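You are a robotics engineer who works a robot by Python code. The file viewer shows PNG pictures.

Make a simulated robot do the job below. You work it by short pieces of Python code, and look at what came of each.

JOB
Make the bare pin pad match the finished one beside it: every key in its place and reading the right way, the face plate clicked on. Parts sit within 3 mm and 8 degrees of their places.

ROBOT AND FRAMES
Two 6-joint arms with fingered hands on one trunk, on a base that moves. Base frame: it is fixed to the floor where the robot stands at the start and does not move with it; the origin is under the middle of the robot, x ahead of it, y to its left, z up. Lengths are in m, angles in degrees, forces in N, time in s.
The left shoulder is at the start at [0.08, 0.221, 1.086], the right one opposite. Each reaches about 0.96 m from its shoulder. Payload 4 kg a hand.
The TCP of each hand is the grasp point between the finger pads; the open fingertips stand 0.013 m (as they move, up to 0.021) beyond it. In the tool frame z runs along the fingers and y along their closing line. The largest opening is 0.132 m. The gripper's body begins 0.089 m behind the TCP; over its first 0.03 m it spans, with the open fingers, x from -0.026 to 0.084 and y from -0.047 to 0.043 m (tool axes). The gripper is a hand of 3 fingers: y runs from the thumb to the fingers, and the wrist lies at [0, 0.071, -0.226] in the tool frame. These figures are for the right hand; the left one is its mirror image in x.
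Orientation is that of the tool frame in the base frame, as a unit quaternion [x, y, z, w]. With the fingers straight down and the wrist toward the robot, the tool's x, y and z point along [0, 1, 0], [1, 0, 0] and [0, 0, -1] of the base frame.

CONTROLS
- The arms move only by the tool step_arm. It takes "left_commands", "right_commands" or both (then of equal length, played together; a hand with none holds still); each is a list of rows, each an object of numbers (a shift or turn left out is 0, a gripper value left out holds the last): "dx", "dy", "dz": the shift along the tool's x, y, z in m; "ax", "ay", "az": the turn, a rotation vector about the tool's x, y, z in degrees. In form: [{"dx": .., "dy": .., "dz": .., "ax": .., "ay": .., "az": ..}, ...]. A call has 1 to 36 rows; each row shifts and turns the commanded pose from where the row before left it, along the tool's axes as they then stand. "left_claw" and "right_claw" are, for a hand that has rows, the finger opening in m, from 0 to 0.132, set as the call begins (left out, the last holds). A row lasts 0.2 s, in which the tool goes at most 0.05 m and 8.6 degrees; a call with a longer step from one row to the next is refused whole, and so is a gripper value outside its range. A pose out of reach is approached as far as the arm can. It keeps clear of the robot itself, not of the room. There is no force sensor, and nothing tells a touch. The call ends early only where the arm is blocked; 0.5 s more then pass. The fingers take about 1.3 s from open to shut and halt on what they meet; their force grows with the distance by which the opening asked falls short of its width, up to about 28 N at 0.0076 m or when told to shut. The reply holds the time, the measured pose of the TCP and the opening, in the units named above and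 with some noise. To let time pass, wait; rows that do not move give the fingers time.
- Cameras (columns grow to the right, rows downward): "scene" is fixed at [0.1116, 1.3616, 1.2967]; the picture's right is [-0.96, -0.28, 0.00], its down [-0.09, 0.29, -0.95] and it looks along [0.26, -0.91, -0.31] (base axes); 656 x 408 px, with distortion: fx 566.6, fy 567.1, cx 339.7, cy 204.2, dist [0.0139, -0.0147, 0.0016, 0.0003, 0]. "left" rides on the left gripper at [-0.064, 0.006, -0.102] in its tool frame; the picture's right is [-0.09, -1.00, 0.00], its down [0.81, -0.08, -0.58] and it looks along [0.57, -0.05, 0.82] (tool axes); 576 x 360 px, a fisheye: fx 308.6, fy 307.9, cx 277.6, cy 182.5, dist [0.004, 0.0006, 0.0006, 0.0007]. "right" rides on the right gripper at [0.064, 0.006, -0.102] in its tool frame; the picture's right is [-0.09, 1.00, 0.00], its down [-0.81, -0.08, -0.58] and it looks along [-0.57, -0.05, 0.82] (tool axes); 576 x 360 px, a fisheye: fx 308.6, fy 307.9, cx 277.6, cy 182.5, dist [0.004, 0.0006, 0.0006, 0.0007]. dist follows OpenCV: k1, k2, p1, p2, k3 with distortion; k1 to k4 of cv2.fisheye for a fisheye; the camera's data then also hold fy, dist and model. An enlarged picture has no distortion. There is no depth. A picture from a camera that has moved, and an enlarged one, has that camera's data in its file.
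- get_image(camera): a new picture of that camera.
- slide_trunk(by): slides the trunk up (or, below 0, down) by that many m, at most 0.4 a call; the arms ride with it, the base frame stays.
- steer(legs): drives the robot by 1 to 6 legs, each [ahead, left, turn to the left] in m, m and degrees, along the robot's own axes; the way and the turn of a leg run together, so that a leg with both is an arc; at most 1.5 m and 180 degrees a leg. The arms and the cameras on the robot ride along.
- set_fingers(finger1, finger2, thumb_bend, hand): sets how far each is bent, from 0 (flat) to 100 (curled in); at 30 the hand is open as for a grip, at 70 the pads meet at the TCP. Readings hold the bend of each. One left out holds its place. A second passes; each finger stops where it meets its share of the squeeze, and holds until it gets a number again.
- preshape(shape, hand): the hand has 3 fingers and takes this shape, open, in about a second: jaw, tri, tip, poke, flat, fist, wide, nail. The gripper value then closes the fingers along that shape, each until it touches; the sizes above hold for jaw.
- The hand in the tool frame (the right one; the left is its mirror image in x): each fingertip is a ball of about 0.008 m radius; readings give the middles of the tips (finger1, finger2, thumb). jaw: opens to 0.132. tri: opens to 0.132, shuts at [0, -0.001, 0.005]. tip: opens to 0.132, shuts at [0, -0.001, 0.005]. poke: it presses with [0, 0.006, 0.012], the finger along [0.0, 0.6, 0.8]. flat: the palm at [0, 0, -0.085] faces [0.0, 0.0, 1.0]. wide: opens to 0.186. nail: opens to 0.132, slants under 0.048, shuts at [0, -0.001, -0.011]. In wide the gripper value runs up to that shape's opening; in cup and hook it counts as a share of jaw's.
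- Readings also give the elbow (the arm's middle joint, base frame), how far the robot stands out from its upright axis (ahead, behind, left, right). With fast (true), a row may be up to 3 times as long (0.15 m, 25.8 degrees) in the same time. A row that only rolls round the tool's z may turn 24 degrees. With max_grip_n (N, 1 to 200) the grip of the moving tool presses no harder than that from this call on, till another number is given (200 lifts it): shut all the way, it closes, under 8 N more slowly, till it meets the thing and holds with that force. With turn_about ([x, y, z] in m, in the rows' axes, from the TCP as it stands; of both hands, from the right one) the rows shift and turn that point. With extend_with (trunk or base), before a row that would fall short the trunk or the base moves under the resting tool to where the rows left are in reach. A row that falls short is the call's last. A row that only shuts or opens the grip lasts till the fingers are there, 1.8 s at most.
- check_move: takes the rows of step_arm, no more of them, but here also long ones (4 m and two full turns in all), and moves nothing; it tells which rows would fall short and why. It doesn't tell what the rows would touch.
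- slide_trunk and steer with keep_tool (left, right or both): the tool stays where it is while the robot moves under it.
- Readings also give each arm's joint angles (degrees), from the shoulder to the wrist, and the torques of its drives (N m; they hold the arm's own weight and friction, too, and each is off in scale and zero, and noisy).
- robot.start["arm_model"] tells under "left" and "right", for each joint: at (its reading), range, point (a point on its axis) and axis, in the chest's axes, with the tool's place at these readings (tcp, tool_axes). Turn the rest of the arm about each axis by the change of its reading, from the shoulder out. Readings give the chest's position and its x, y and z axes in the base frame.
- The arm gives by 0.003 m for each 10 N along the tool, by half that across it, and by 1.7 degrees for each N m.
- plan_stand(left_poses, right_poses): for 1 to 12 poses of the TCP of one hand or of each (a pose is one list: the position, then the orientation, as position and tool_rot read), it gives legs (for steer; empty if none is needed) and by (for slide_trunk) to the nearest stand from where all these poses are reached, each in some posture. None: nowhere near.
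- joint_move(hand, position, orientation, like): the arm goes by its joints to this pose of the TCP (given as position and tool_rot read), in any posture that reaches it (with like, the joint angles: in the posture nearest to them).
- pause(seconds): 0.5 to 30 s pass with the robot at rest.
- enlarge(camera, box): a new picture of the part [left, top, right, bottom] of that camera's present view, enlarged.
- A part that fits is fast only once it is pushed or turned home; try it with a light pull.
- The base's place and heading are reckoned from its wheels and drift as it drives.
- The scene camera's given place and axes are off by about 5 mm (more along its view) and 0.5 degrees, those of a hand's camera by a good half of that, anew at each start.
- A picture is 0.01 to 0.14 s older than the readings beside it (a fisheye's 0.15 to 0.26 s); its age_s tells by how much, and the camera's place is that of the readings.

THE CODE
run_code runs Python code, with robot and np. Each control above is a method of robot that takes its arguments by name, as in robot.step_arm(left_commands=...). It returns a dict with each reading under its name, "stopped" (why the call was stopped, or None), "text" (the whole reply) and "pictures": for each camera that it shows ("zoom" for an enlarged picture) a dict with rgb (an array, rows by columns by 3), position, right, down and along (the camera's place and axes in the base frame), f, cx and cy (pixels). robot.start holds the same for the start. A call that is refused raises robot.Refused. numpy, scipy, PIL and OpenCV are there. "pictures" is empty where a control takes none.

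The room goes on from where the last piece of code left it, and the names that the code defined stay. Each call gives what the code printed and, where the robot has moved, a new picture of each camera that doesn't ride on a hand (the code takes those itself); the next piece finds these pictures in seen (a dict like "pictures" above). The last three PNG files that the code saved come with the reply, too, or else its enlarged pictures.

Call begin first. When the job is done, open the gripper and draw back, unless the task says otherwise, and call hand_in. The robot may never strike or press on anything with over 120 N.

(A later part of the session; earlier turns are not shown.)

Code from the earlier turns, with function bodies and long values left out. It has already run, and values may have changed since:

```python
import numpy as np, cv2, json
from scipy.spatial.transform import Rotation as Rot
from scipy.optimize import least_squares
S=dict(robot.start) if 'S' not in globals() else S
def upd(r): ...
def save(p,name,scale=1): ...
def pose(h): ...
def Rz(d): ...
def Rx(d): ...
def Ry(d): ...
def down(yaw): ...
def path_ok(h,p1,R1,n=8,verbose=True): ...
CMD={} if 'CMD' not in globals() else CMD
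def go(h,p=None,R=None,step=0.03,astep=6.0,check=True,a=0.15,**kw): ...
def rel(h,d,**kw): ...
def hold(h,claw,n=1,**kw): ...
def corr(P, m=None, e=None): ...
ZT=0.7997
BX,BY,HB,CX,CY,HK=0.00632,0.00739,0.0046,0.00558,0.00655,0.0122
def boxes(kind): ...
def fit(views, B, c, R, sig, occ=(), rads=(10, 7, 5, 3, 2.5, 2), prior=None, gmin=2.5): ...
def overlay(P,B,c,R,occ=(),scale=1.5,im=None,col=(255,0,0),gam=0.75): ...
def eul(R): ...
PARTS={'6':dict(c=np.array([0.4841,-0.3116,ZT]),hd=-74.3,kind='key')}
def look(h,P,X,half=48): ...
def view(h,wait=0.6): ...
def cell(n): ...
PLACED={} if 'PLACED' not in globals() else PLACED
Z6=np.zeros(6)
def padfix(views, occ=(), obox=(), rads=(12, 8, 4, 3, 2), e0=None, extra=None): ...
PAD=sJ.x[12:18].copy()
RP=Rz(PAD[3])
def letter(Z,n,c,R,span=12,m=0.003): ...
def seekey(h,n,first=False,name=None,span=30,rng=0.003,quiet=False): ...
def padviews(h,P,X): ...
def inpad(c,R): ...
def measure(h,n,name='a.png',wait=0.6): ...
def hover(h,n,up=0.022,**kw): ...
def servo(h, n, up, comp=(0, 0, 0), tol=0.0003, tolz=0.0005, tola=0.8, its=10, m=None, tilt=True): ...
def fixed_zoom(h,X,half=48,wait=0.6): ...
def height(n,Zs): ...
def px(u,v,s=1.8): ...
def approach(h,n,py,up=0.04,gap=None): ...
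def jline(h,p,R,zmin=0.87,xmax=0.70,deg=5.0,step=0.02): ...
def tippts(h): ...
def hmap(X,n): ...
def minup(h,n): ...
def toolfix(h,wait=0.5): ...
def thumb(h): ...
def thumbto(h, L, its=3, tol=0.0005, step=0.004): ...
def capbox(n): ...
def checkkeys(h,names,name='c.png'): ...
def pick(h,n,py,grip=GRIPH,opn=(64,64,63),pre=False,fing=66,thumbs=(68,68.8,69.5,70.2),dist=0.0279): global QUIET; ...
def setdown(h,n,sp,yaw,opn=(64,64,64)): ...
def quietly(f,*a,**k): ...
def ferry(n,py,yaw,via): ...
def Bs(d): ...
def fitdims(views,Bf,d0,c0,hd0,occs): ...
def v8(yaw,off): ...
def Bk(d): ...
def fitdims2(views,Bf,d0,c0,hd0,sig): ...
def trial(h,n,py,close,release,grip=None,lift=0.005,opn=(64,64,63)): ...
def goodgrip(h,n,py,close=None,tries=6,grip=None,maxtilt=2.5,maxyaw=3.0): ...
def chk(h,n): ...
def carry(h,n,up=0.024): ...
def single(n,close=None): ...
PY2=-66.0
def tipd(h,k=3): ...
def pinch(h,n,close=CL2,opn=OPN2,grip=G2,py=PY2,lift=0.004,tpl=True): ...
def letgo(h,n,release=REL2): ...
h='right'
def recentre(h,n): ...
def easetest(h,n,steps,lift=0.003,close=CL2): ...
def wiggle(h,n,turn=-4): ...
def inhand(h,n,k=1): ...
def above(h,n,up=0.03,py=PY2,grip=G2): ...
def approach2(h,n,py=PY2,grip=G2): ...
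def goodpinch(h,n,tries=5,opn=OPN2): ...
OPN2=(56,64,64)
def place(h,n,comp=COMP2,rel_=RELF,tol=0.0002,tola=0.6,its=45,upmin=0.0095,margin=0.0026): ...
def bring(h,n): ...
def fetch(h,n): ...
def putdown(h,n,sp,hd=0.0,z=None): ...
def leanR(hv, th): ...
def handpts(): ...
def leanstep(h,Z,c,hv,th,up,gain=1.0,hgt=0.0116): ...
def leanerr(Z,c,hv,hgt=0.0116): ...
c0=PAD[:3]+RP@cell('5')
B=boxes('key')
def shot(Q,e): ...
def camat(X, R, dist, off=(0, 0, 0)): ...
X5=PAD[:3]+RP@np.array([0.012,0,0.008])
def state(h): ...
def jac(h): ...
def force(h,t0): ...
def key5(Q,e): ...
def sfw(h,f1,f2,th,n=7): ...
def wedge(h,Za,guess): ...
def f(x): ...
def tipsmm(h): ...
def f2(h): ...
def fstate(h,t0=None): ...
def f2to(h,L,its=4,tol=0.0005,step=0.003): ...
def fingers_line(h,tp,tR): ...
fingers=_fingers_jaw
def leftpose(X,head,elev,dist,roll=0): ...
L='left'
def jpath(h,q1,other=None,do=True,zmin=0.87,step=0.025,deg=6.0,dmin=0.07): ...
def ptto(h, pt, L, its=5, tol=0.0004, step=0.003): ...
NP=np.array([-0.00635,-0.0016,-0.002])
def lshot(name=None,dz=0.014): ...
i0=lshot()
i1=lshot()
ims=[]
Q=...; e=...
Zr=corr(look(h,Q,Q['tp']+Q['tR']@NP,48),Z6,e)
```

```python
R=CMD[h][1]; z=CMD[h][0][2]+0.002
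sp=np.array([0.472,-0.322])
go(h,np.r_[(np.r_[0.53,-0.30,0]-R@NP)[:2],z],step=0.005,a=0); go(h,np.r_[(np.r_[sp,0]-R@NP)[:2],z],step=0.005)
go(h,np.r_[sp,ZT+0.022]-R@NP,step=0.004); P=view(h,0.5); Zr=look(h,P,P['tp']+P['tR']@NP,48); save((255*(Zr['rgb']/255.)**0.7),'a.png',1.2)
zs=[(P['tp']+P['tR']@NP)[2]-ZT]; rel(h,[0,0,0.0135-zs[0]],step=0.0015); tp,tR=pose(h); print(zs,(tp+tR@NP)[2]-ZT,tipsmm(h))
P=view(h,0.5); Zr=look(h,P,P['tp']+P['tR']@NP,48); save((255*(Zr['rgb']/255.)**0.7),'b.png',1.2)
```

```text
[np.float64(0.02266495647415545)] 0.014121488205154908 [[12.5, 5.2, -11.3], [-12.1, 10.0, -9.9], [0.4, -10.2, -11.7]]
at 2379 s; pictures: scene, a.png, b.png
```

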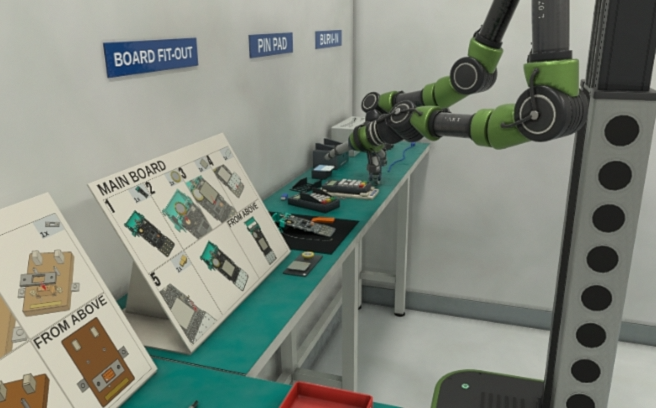

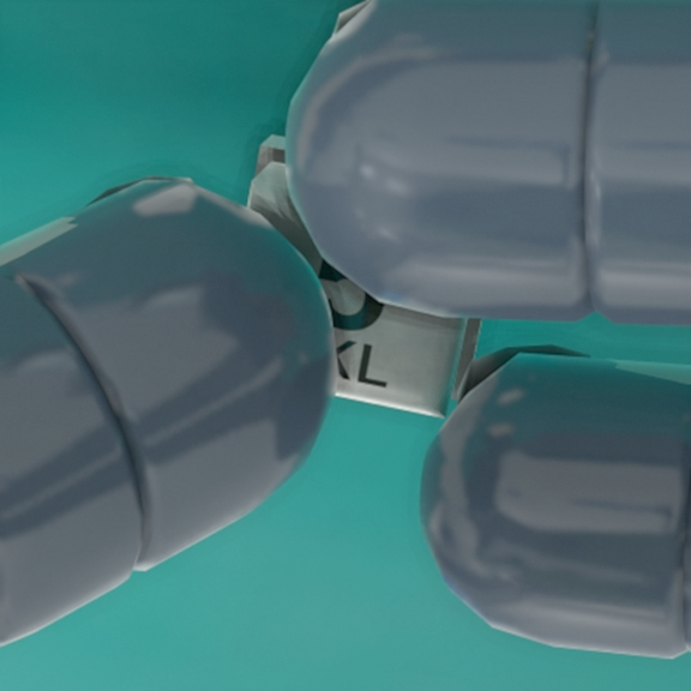

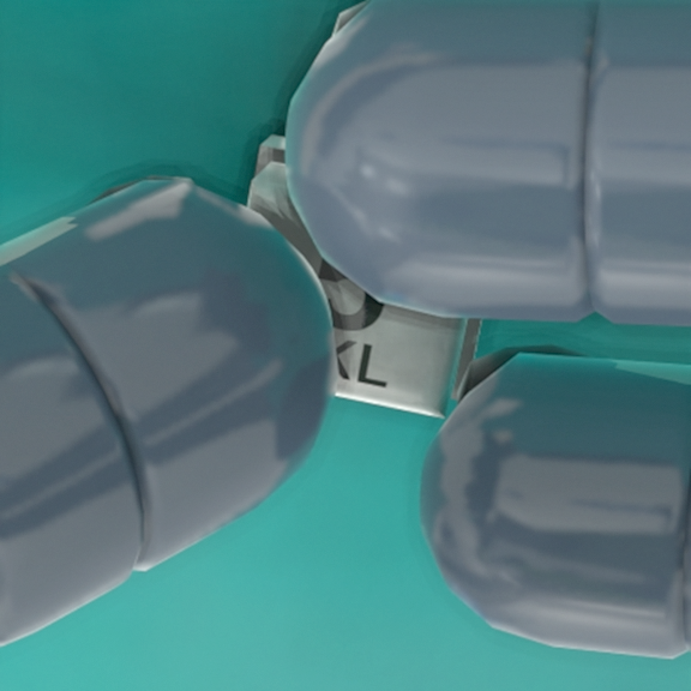

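```python
rel(h,[0,0,-0.001],step=0.0005); hold(h,0.02,n=3); upd(robot.pause(seconds=0.7))
rel(h,[0,0,0.05],step=0.004)
upd(robot.preshape(shape='jaw',hand=h)); hold(h,0.03,n=3,max_grip_n=6); sfw(h,*OPN2)
n='5'; PLACED.pop('5',None); PARTS[n].update(c=np.r_[sp+[-0.002,0],ZT],hd=0.0); above(h,n,0.03)
Z,c,loc,q=seekey(h,n,True,'a.png',span=30)
```

```text
fingers [57.0, 64.0, 64.0] [[12.6, 29.6, 4.8], [-11.8, 18.0, 4.9], [0.1, -18.9, 4.2]]
  5 at [ 0.4709 -0.3241  0.801 ] hd 0.4 in tool [-7.73  1.74 46.02] rel yaw -66.3 inl 0.93 227
at 2392 s; pictures: scene, a.png
```

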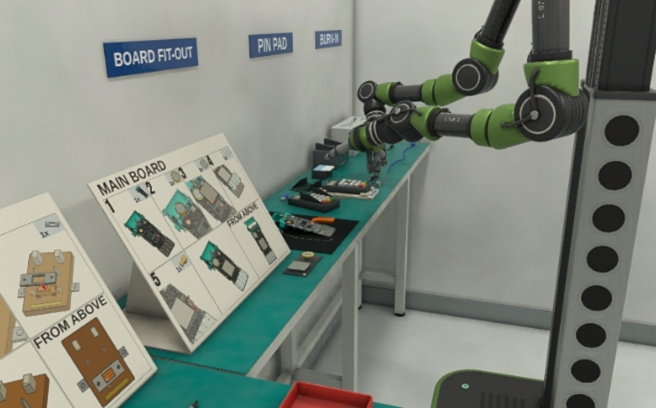

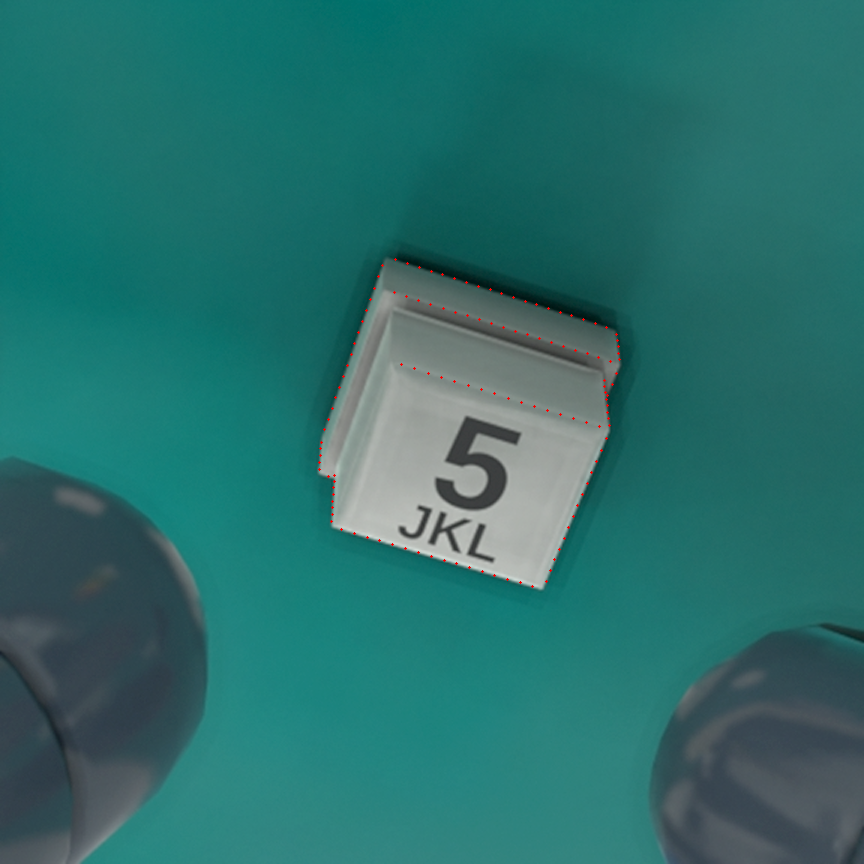

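```python
approach2(h,n); g=goodpinch(h,n,opn=OPN2); H0=[inhand(h,n)[0] for i in range(2)]; print(np.round(H0,2))
bring(h,n)
def kframe(x,y,a):
    v_=down(PY2).T@np.array([x,y,0])*1e-3; return (v_[0],v_[1],a)
COMP5=kframe(0.05,0.32,-0.9); print(COMP5)
def neigh(h,m,names=('1','2','3','S')):
    P=view(h,0.5); V=padviews(h,P,m[1]); e,qp=padfix(V,fingers(h,P['tp'],P['tR']),[(boxes('key'),m[1],m[2])])
    for k in names:
        ck=PAD[:3]+RP@cell(k); Zk=corr(look(h,P,ck+[0,0,0.012],48 if PARTS[k]['kind']=='key' else 84),Z6,e)
        c,R,ncc=letter(Zk,k,ck,RP,4,0.002); print('   ',k,np.round((inpad(c,R)[0]-cell(k))[:2]*1e3,2),'%.1f %.2f'%(eul(RP.T@R)[0],ncc))
m=measure(h,n); m,ok=servo(h,n,0.017,COMP5,tol=0.0009,tolz=0.0012,tola=1.0,m=m); neigh(h,m); print(minup(h,n))
```

```text
5 at [ 0.4711 -0.3243  0.8011] hd 0.4 in tool [-7.5   2.15 45.98] rel yaw -66.3 inl 0.94 227
  5 at [ 0.4709 -0.324   0.8004] hd 0.5 in tool [-5.21  0.32 30.82] rel yaw -66.4 inl 0.97 228
  5 at [ 0.4713 -0.3245  0.8011] hd 0.4 in tool [-5.83  0.83 21.25] rel yaw -65.8 inl 0.98 227
  pinch 5 before [-6.5  1.1 16. ] tips [ 13.8 -14. ] D 27.8 held [-6.3 -0.3 16. ] ypr [-1.2 -0.4 -0.1] 0.97 0.98 up 1.3
[[-6.41 -0.33 16.21 65.06 -0.65 -0.09  1.11  0.97]
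 [-6.42 -0.32 16.23 65.1  -0.67 -0.1   1.08  0.97]]
  held 5 [-6.42 -0.32 16.24] hd,pitch,roll [-0.8 -0.4  0. ] inl 0.95 190 ncc 0.98 sd [0.11 0.06 0.21 0.26 0.29 0.28]
  held 5 [-6.43 -0.34 16.33] hd,pitch,roll [-1.3 -0.4  0.2] inl 0.86 190 ncc 0.98 sd [0.13 0.07 0.25 0.27 0.31 0.3 ]
(np.float64(0.00017583299866638614), np.float64(-0.00027199771429184226), -0.9)
  5 off cell [ 1.46  0.34 25.24] ypr [ 0.1 -0.5  0.2] | key [-6.4 -0.3 16.4] 0.86 0.98 | pad 0.98 245 [0.07 0.09 0.15] [-0.1 -0.4 -0.1]
  5 off cell [ 1.08 -0.66 16.61] ypr [-0.8 -0.4  0.2] | key [-6.4 -0.3 16.4] 0.95 0.98 | pad 0.99 219 [0.06 0.08 0.16] [0.3 0.3 1.1]
  5 off cell [-0.47  0.5  16.76] ypr [-0.9 -0.4  0.2] | key [-6.4 -0.3 16.4] 0.93 0.98 | pad 0.99 229 [0.06 0.08 0.16] [0.5 0.8 0.6]
    1 [-0.09  0.23] -0.2 0.98
    2 [-0.29  0.28] -0.2 0.97
    3 [-0.1  -0.46] 0.0 0.90
    S [-0.47 -0.14] 0.2 0.68
0.010149085060238644
at 2416 s; pictures: scene, b.png, a.png
```

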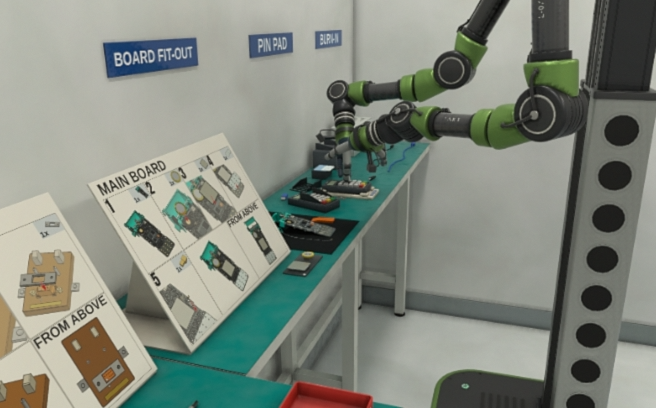

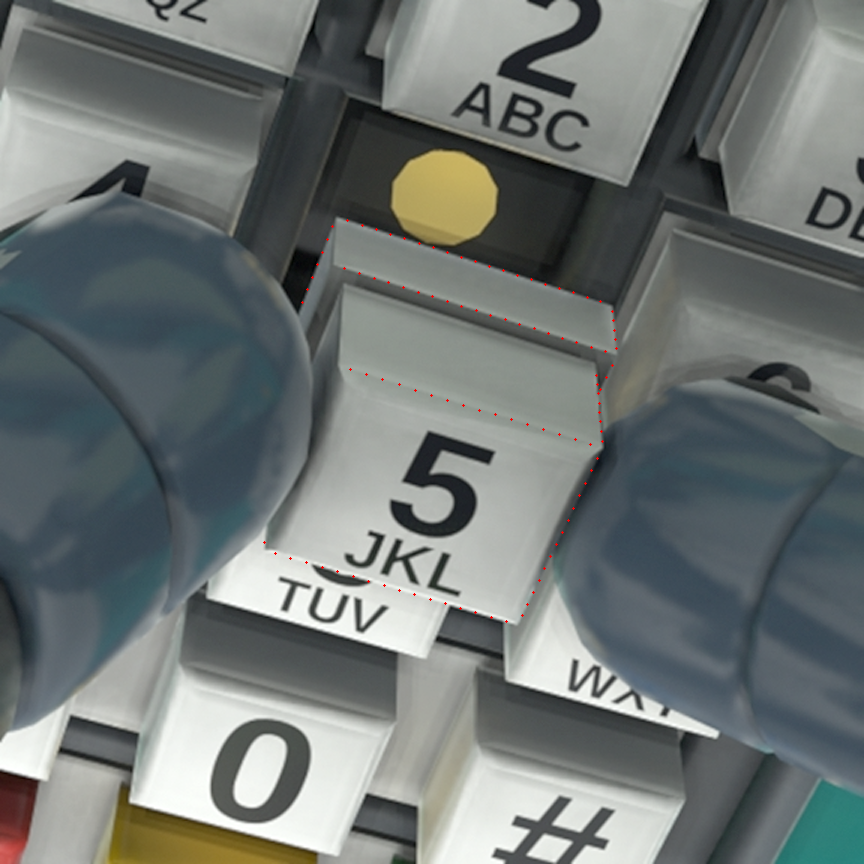

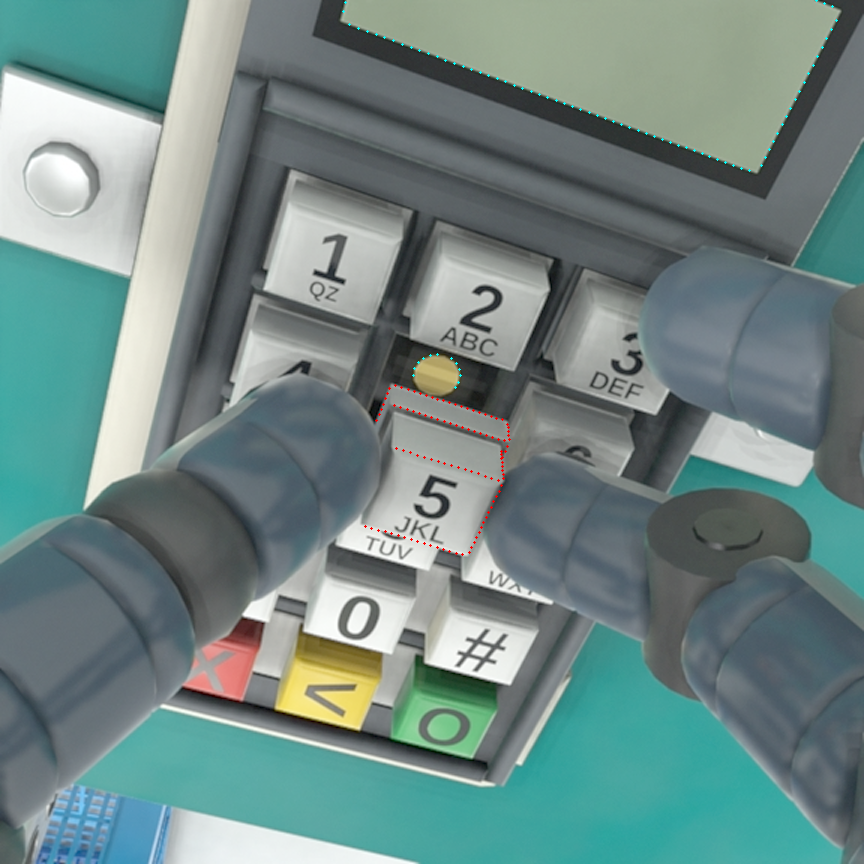

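```python
Z=place(h,n,comp=COMP5,margin=0.0031,tol=0.00015,its=60); lshot('b.png')
```

```text
tips touch at 10.1, release at 13.2; 31 looks
  5 off cell [ 0.26 -0.19 12.68] ypr [-1.  -0.   0.2] | key [-6.4 -0.3 16.4] 0.94 0.98 | pad 0.99 221 [0.05 0.07 0.15] [ 1.2 -0.2  0.4]
  5 off cell [-0.06  0.23 13.83] ypr [-1.   0.   0.2] | key [-6.4 -0.3 16.4] 0.94 0.98 | pad 0.99 218 [0.06 0.07 0.15] [ 0.2 -1.   0.3]
  sf None 65.0 None -> [56.0, 65.0, 67.0] [31.1, 16.2, -14.0] 0.0313 
  5 top face as if seated: off [-1.99 -0.88] yaw 2.2 ncc 0.19 | pad 1.0 235
at 2453 s; pictures: scene, a.png, c.png, b.png
```

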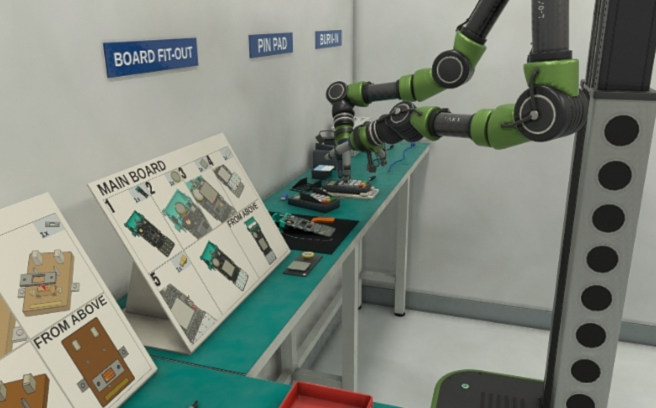

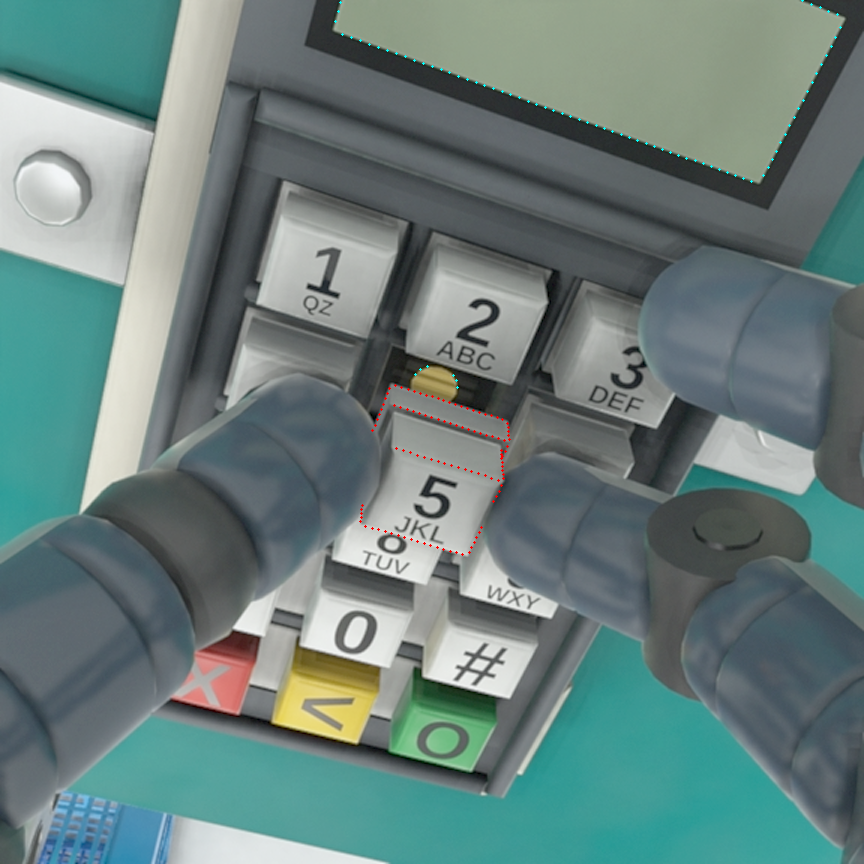

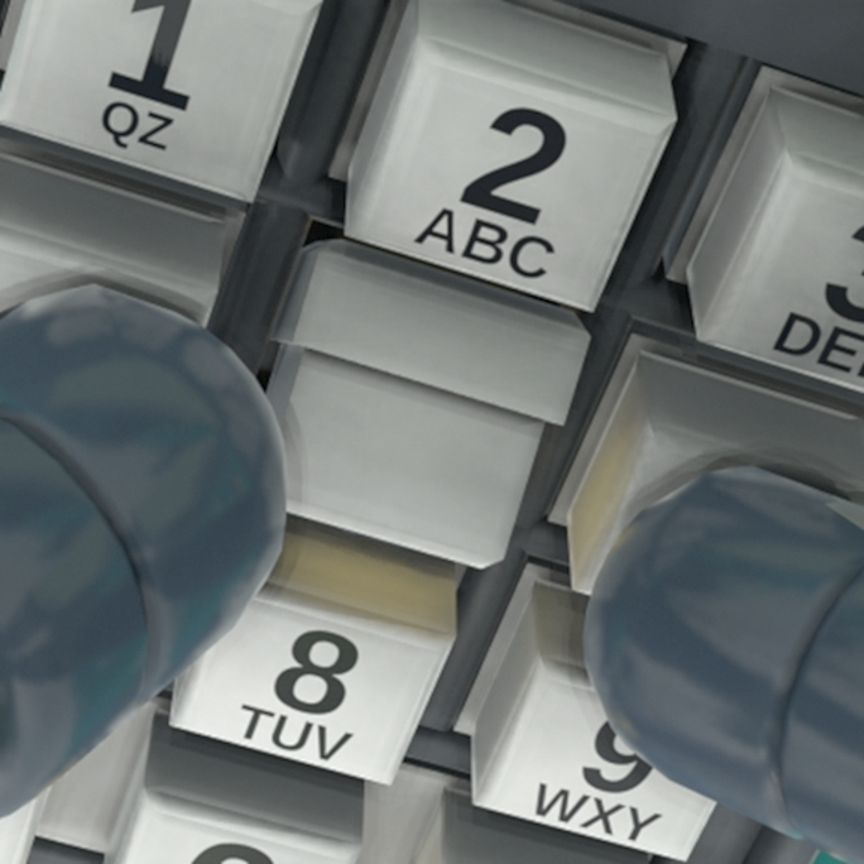

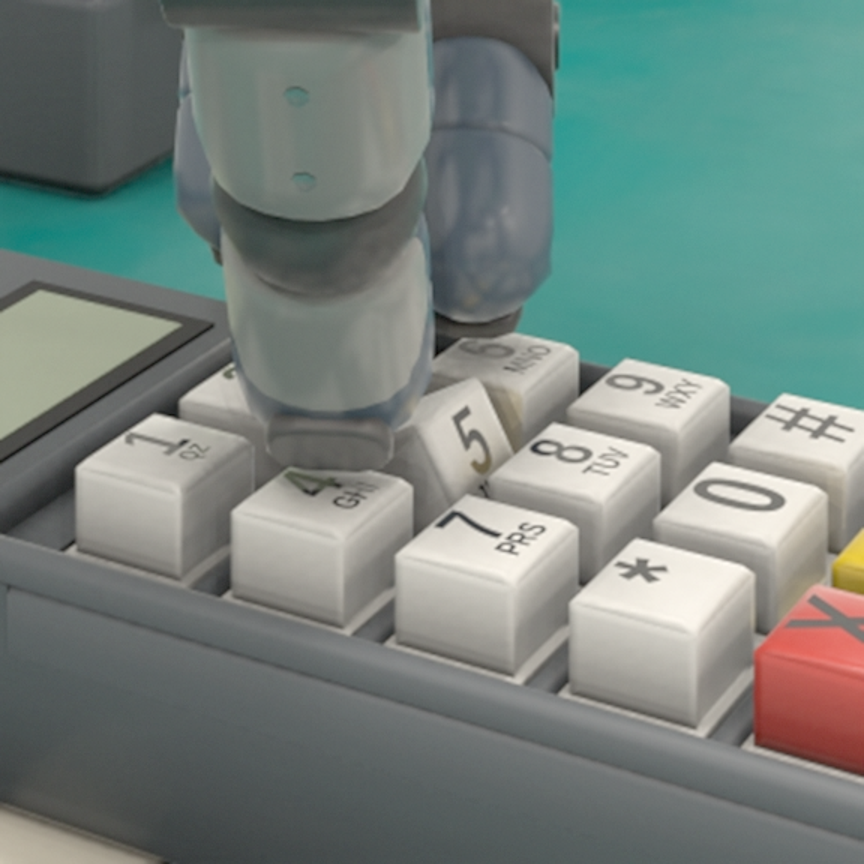

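```python
rel(h,[0,0,0.014],step=0.004); sfw(h,40,40,40)
go(h,PAD[:3]+RP@np.array([0.013,0.0,0.04]),down(-91.4),step=0.008)
Z1,qp=fixed_zoom(h,c0+[0,0,0.009]); print(qp)
PL=view(L,0.5); ZL=look(L,PL,c0+[0,0,0.01],24); save((255*(ZL['rgb'][::-1,::-1]/255.)**0.6),'c.png',1.5)
rel(h,[0,0,0.015],step=0.008)
R=Rz(-1.4)@Ry(-42)@down(-90); p=camat(X5,R,0.152); go(h,p+[0,0,0.02],R,step=0.015,astep=4); go(h,p,R,step=0.008)
Zb,qp=fixed_zoom(h,X5)
save((255*(Zb['rgb']/255.)**0.7),'a.png',1.5); save((255*(Z1['rgb']/255.)**0.7),'b.png',1.5)
```

```text
fingers [40.0, 40.0, 40.0] [[12.7, 56.4, 4.2], [-11.9, 56.7, 4.6], [-0.2, -59.0, 3.9]]
{'inl': 1.0, 'n': 191, 'sd': array([0.07, 0.09, 0.18])}
at 2466 s; pictures: scene, c.png, a.png, b.png
```

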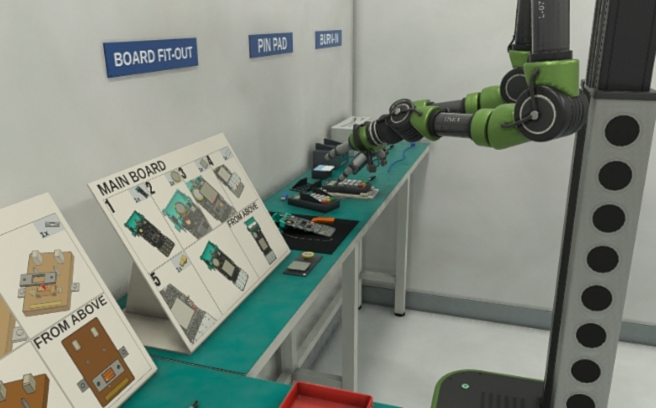

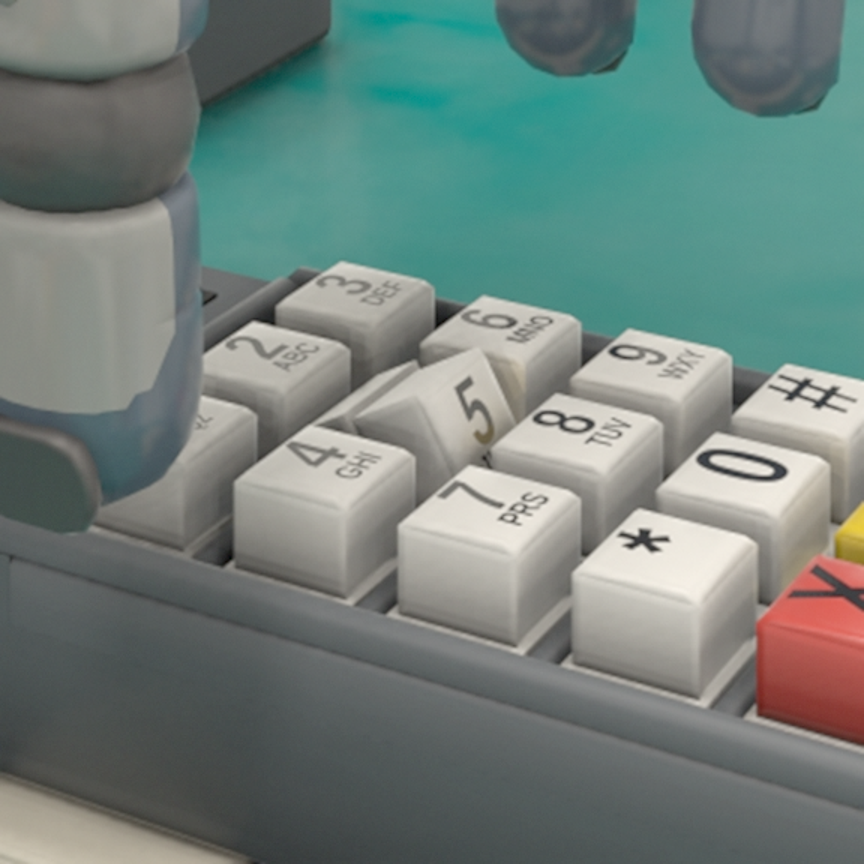

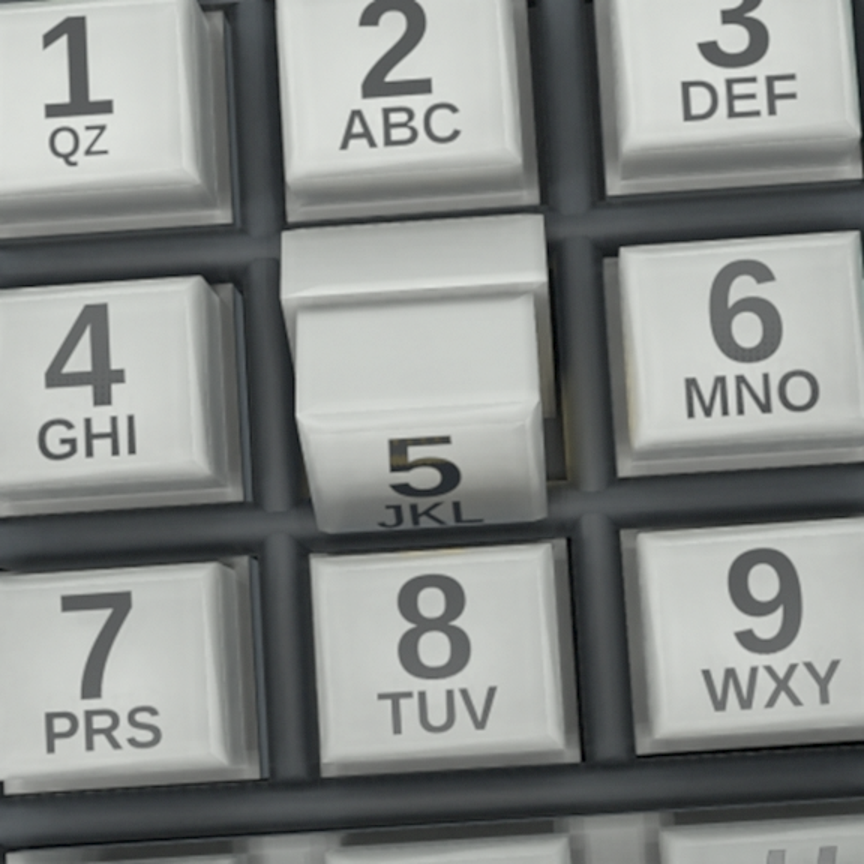

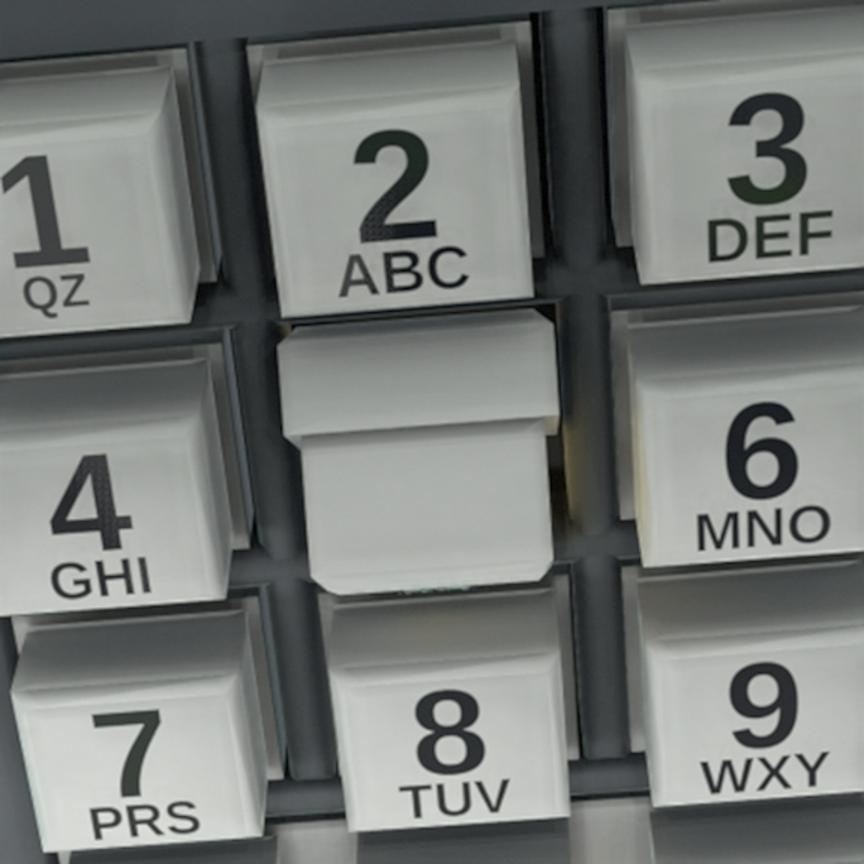

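```python
obs=[(Zb,(BX,BY,0),(281,232)),(Zb,(BX,-BY,0),(543,214)),(Zb,(BX,BY,HB),(281,297)),(Zb,(BX,-BY,HB),(546,280)),(Zb,(CX,CY,HK),(297,412)),(Zb,(CX,-CY,HK),(540,396)),(Zb,(-CX,CY,HK),(318,534)),(Zb,(-CX,-CY,HK),(546,520)),
     (Z1,(BX,BY,0),(279,346)),(Z1,(BX,-BY,0),(553,324)),(Z1,(BX,BY,HB),(283,437)),(Z1,(BX,-BY,HB),(557,416)),(Z1,(CX,CY,HK),(313,578)),(Z1,(CX,-CY,HK),(553,563))]
s=least_squares(f,[20,0,6,0,-55,0],loss='soft_l1'); print(s.x,s.fun.round(1))
c,R,q=fit([Zb,Z1],B,PAD[:3]+RP@s.x[:3]*1e-3,RP@Rot.from_euler('ZYX',s.x[3:],degrees=True).as_matrix(),np.array([.0005,.0005,.0005,2,2,2]),rads=(4,3,2))
lp,Rp=inpad(c,R); W5=(lp,Rp); print(np.round(lp*1e3,2),np.round(eul(Rp),1),q['inl'])
def corners(W):
    for nm,pt in {'base-x bot':(-BX,0),'base+x bot':(BX,0),'base-x top':(-BX,HB),'base+x top':(BX,HB),'cap-x':(-CX,HK),'cap+x':(CX,HK)}.items(): print(nm,[((W[0]+W[1]@np.array([pt[0],s_*(BY if nm[0]=='b' else CY),pt[1]]))*1e3).round(2).tolist() for s_ in (1,-1)])
corners(W5); save(overlay(Zb,B,c,R),'a.png'); save(overlay(Z1,B,c,R),'b.png')
```

```text
[ 20.2222   0.1835   5.5868  -1.062  -58.4227   0.9319] [ 1.3  0.5  0.4  1.4  0.7 -0.1  1.2  0.1 -0.2 -0.6  0.5  0.1 -0.3 -1.2  1.3 -1.  -1.9  1.  -1.3  1.  -0.1  0.3  0.1 -0.  -2.6 -0.1 -0.7 -2.5]
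[19.96  0.14  5.29] [ -0.8 -54.9   0.4] 0.48
base-x bot [[16.38, 7.49, 0.16], [16.28, -7.11, 0.1]]
base+x bot [[23.64, 7.39, 10.48], [23.54, -7.21, 10.42]]
base-x top [[12.5, 7.5, 2.89], [12.4, -7.1, 2.83]]
base+x top [[19.76, 7.41, 13.22], [19.66, -7.19, 13.15]]
cap-x [[6.86, 6.74, 7.83], [6.77, -6.3, 7.77]]
cap+x [[13.2, 6.65, 16.85], [13.11, -6.38, 16.79]]
at 2466 s; pictures: a.png, b.png
```

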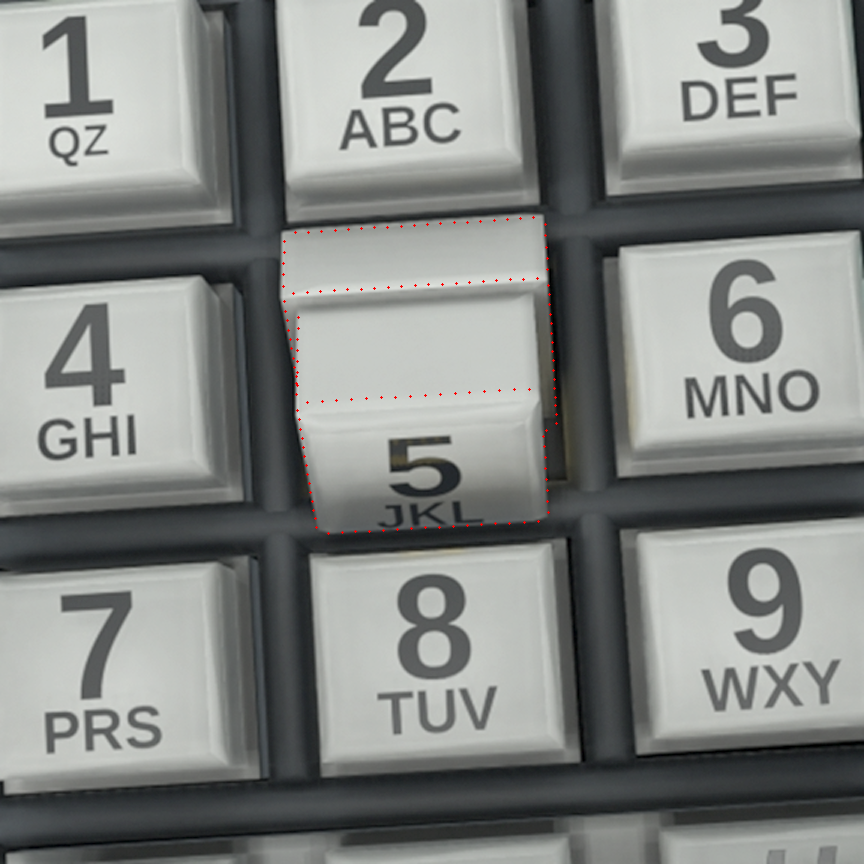

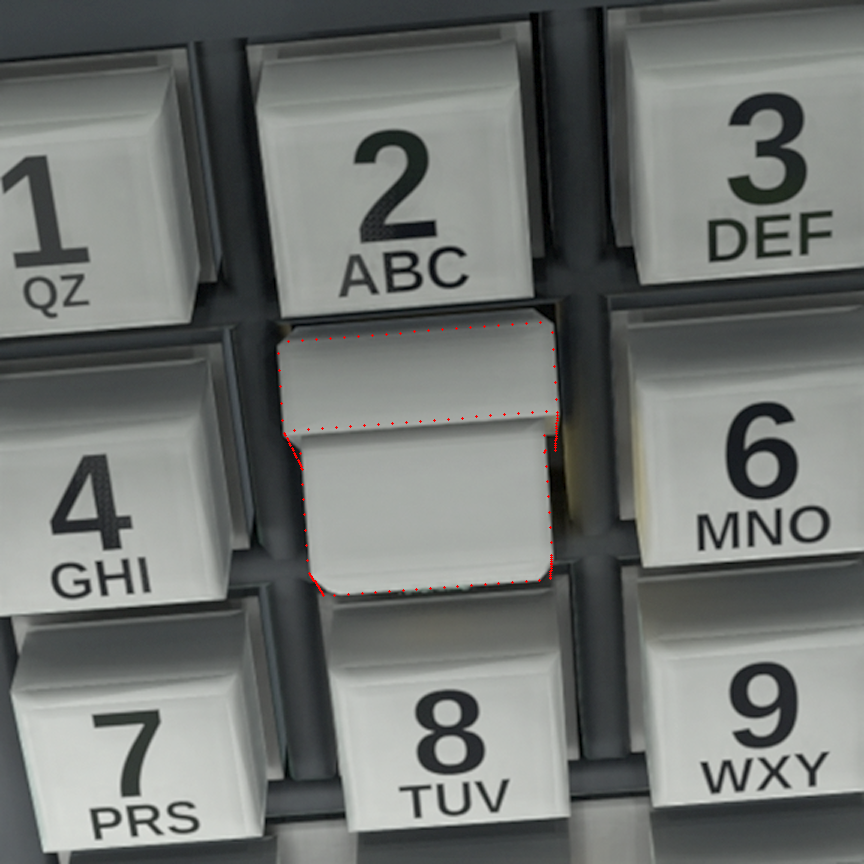

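```python
PLACED.setdefault('5',None)
R=RP@down(-75)@Rx(1.5); go(h,PAD[:3]+RP@np.array([0.0146,0,0.05])-R@NP,R,step=0.01,astep=4)
upd(robot.preshape(shape='nail',hand=h)); hold(h,0.018,n=4,max_grip_n=5); hold(h,0.0108,n=3); upd(robot.pause(seconds=1.0)); print(tipsmm(h),S[h+'_finger_gap'])
ptto(h,NP,(0.0148,0,0.026),tol=0.0008); ptto(h,NP,(0.0148,0,0.018),tol=0.0006)
ptto(h,NP,(0.0148,0.0002,0.015),tol=0.0005,step=0.0015); Q,e=ptto(h,NP,(0.0148,0.0002,0.0133),tol=0.0004,its=5,step=0.001)
i0=lshot(); save(shot(Q,e),'a.png',1.2); print(tipsmm(h)); save(i0,'b.png',1.3)
```

```text
[[12.0, 14.9, -9.7], [-12.1, 13.9, -11.4], [0.3, -13.3, -12.0]] 0.011
  point at [14.85 -0.35 26.07] looks 3 lag z -1.0 1.0 208
  point at [14.67 -0.52 18.35] looks 2 lag z -1.3 1.0 210
  point at [14.59  0.49 15.06] looks 3 lag z -1.2 1.0 213
  point at [14.73  0.36 14.19] looks 6 lag z -4.1 1.0 215
[[12.0, 14.9, -9.7], [-12.1, 13.9, -11.4], [0.3, -13.3, -12.0]]
at 2490 s; pictures: scene, a.png, b.png
```

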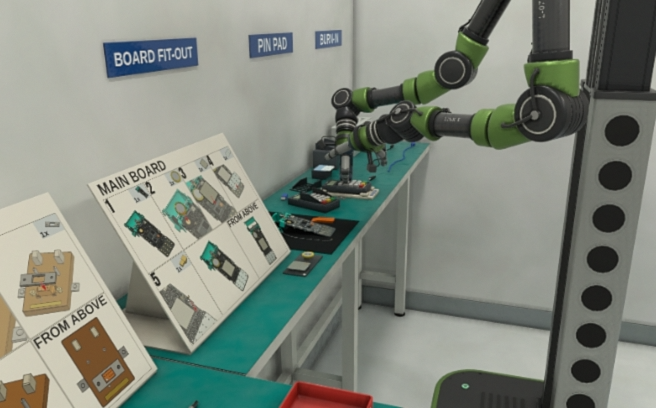

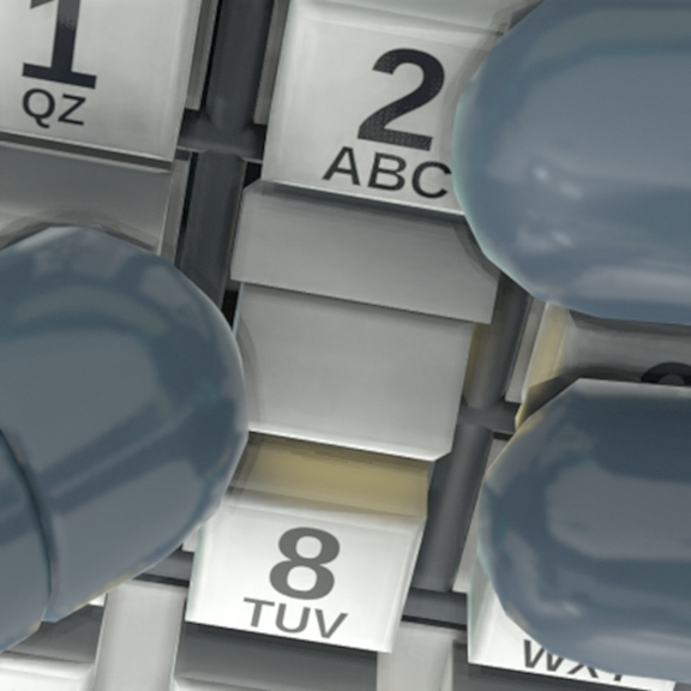

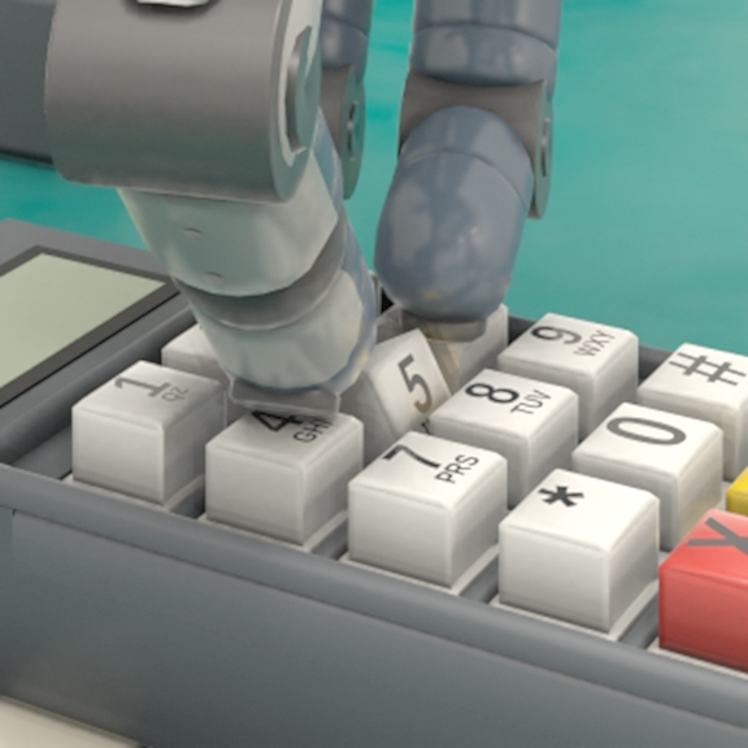

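```python
rel(h,[0,0,0.001],step=0.0005)
hold(h,0.0,n=1,max_grip_n=5); upd(robot.pause(seconds=1.5)); print(tipsmm(h),S[h+'_finger_gap'])
ims=[lshot()]; Q,e=ptto(h,NP,(0,0,0),its=0); save(shot(Q,e),'a.png',1.2)
for d in (0.003,0.003):
    rel(h,[0,0,d],step=0.0007); ims.append(lshot()); Q,e=ptto(h,NP,(0,0,0),its=0); print(tipsmm(h))
save(np.hstack(ims),'b.png',0.9)
```

```text
[[11.5, 5.9, -12.0], [-12.2, 9.4, -10.7], [0.2, -10.0, -12.5]] 0.0028
  point at [14.84 -0.01 12.96] looks 1 lag z -1.9 1.0 216
  point at [15.11  0.15 14.42] looks 1 lag z -0.4 1.0 217
[[11.5, 5.9, -12.0], [-12.2, 9.7, -11.2], [0.5, -10.4, -12.3]]
  point at [15.87 -0.29 18.34] looks 1 lag z -1.3 1.0 217
[[11.5, 5.9, -12.0], [-12.2, 9.7, -11.2], [-0.3, -10.9, -11.0]]
at 2499 s; pictures: scene, a.png, b.png
```

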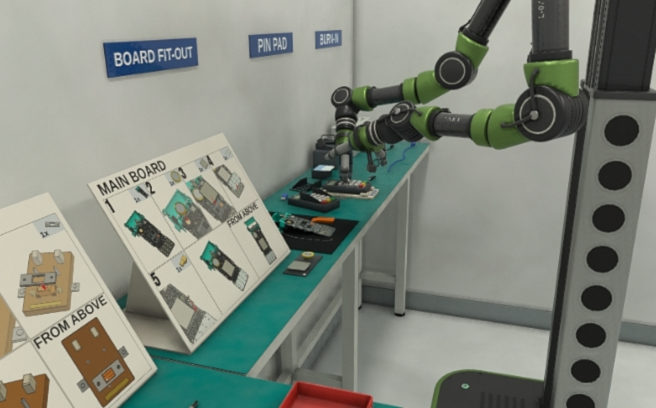

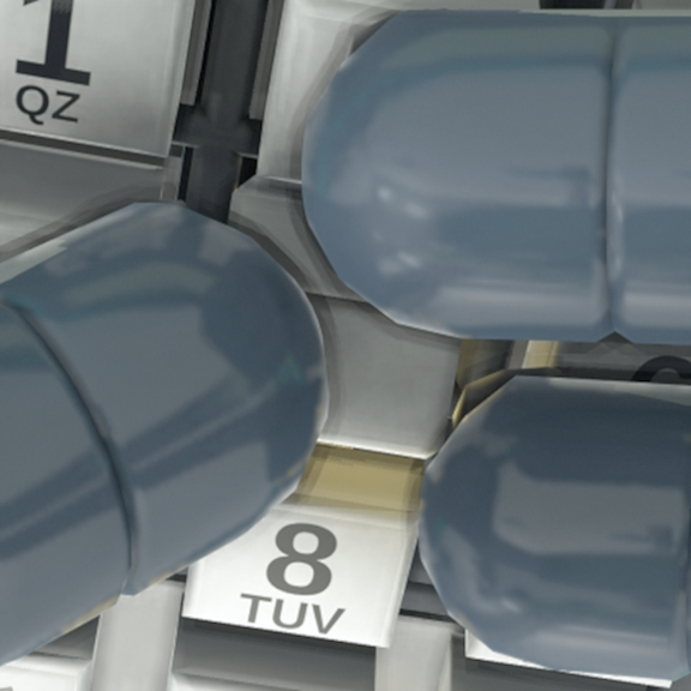

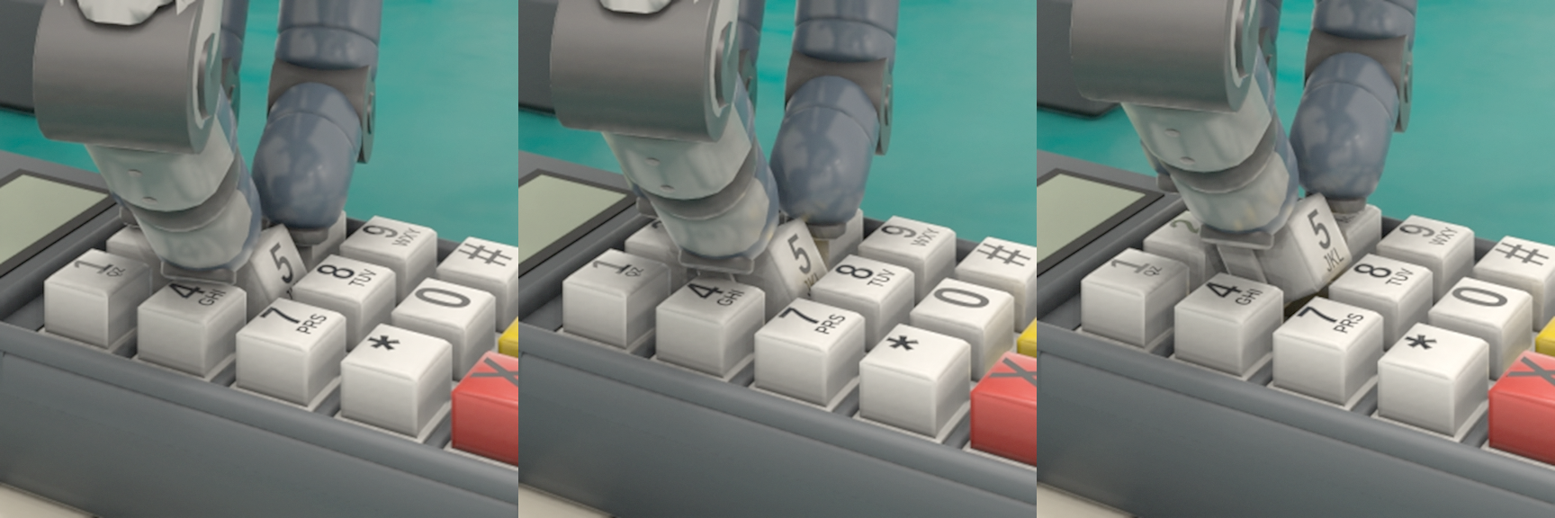

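```python
rel(h,[0,0,0.006],step=0.001); rel(h,[0,0,0.012],step=0.002); i0=lshot(dz=0.028)
p0,R0=CMD[h]; pc=p0+R0@NP; R=RP@Ry(22)@RP.T@R0; print(path_ok(h,pc-R@NP,R))
go(h,pc+[0,0,0.004]-R@NP,R,step=0.003,astep=2,a=0); i1=lshot(dz=0.031); print(tipsmm(h),S[h+'_joint angles'])
save(np.hstack([i0,i1]),'b.png',1.2)
```

```text
path fails at 1.0 [  8.  46.   0.  12.  36. -94.  67.]
False
path fails at 1.0 [  8.  46.   0.  12.  36. -95.  68.]
Traceback (most recent call last):
  File "code179", line 3, in <module>
    go(h,pc+[0,0,0.004]-R@NP,R,step=0.003,astep=2,a=0); i1=lshot(dz=0.031); print(tipsmm(h),S[h+'_joint angles'])
    ~~^^^^^^^^^^^^^^^^^^^^^^^^^^^^^^^^^^^^^^^^^^^^^^^^
RuntimeError: unreachable
at 2503 s; pictures: scene, 6495_zoom.png
```

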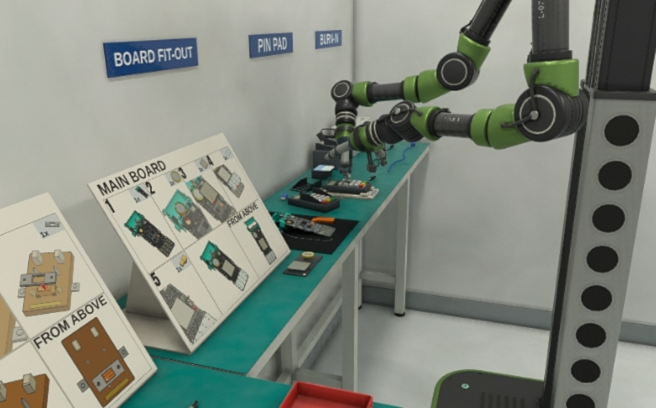

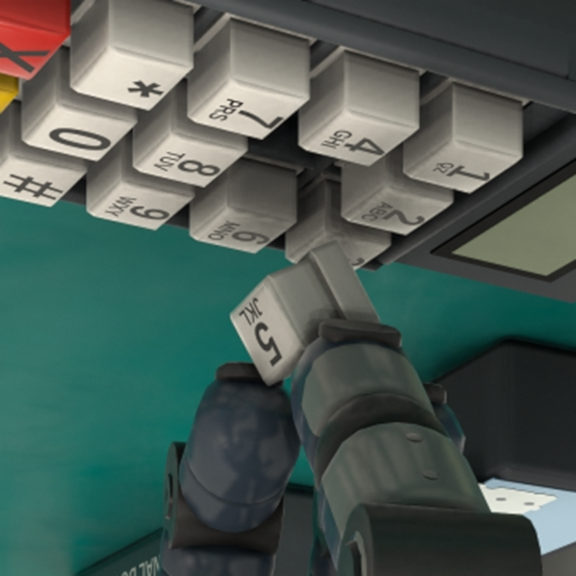

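```python
p0,R0=CMD[h]; pc=p0+R0@NP; sp=np.array([0.472,-0.322]); zc=pc[2]+0.002
go(h,np.r_[0.53,-0.30,zc]-R0@NP,step=0.005,a=0); go(h,np.r_[sp,zc]-R0@NP,step=0.005)
R1=Rz(-45)@R0; go(h,np.r_[sp,zc]-R1@NP,R1,step=0.005,astep=3)
R2=Rz(-46.4)@Ry(24)@Rz(46.4)@R1; go(h,np.r_[sp,ZT+0.035]-R2@NP,R2,step=0.004,astep=2)
go(h,np.r_[sp,ZT+0.019]-R2@NP,R2,step=0.003); print(tipsmm(h),S[h+'_joint angles'])
def both(names=('a.png','b.png')):
    P=view(h,0.5); X_=P['tp']+P['tR']@NP; Zr=look(h,P,X_-[0,0,0.004],48); save((255*(Zr['rgb']/255.)**0.7),names[0],1.2)
    PL=view(L,0.5); ZL=look(L,PL,X_,20); save((255*(ZL['rgb'][::-1,::-1]/255.)**0.6),names[1],1.2); return X_
print(both()-[0,0,ZT])
```

```text
[[11.5, 5.9, -12.0], [-12.2, 9.7, -11.2], [0.5, -10.0, -10.3]] [29.5, 21.5, 0.0, 46.8, 48.3, -90.6, 91.1]
[ 0.4721 -0.3227  0.0187]
at 2519 s; pictures: scene, a.png, b.png
```

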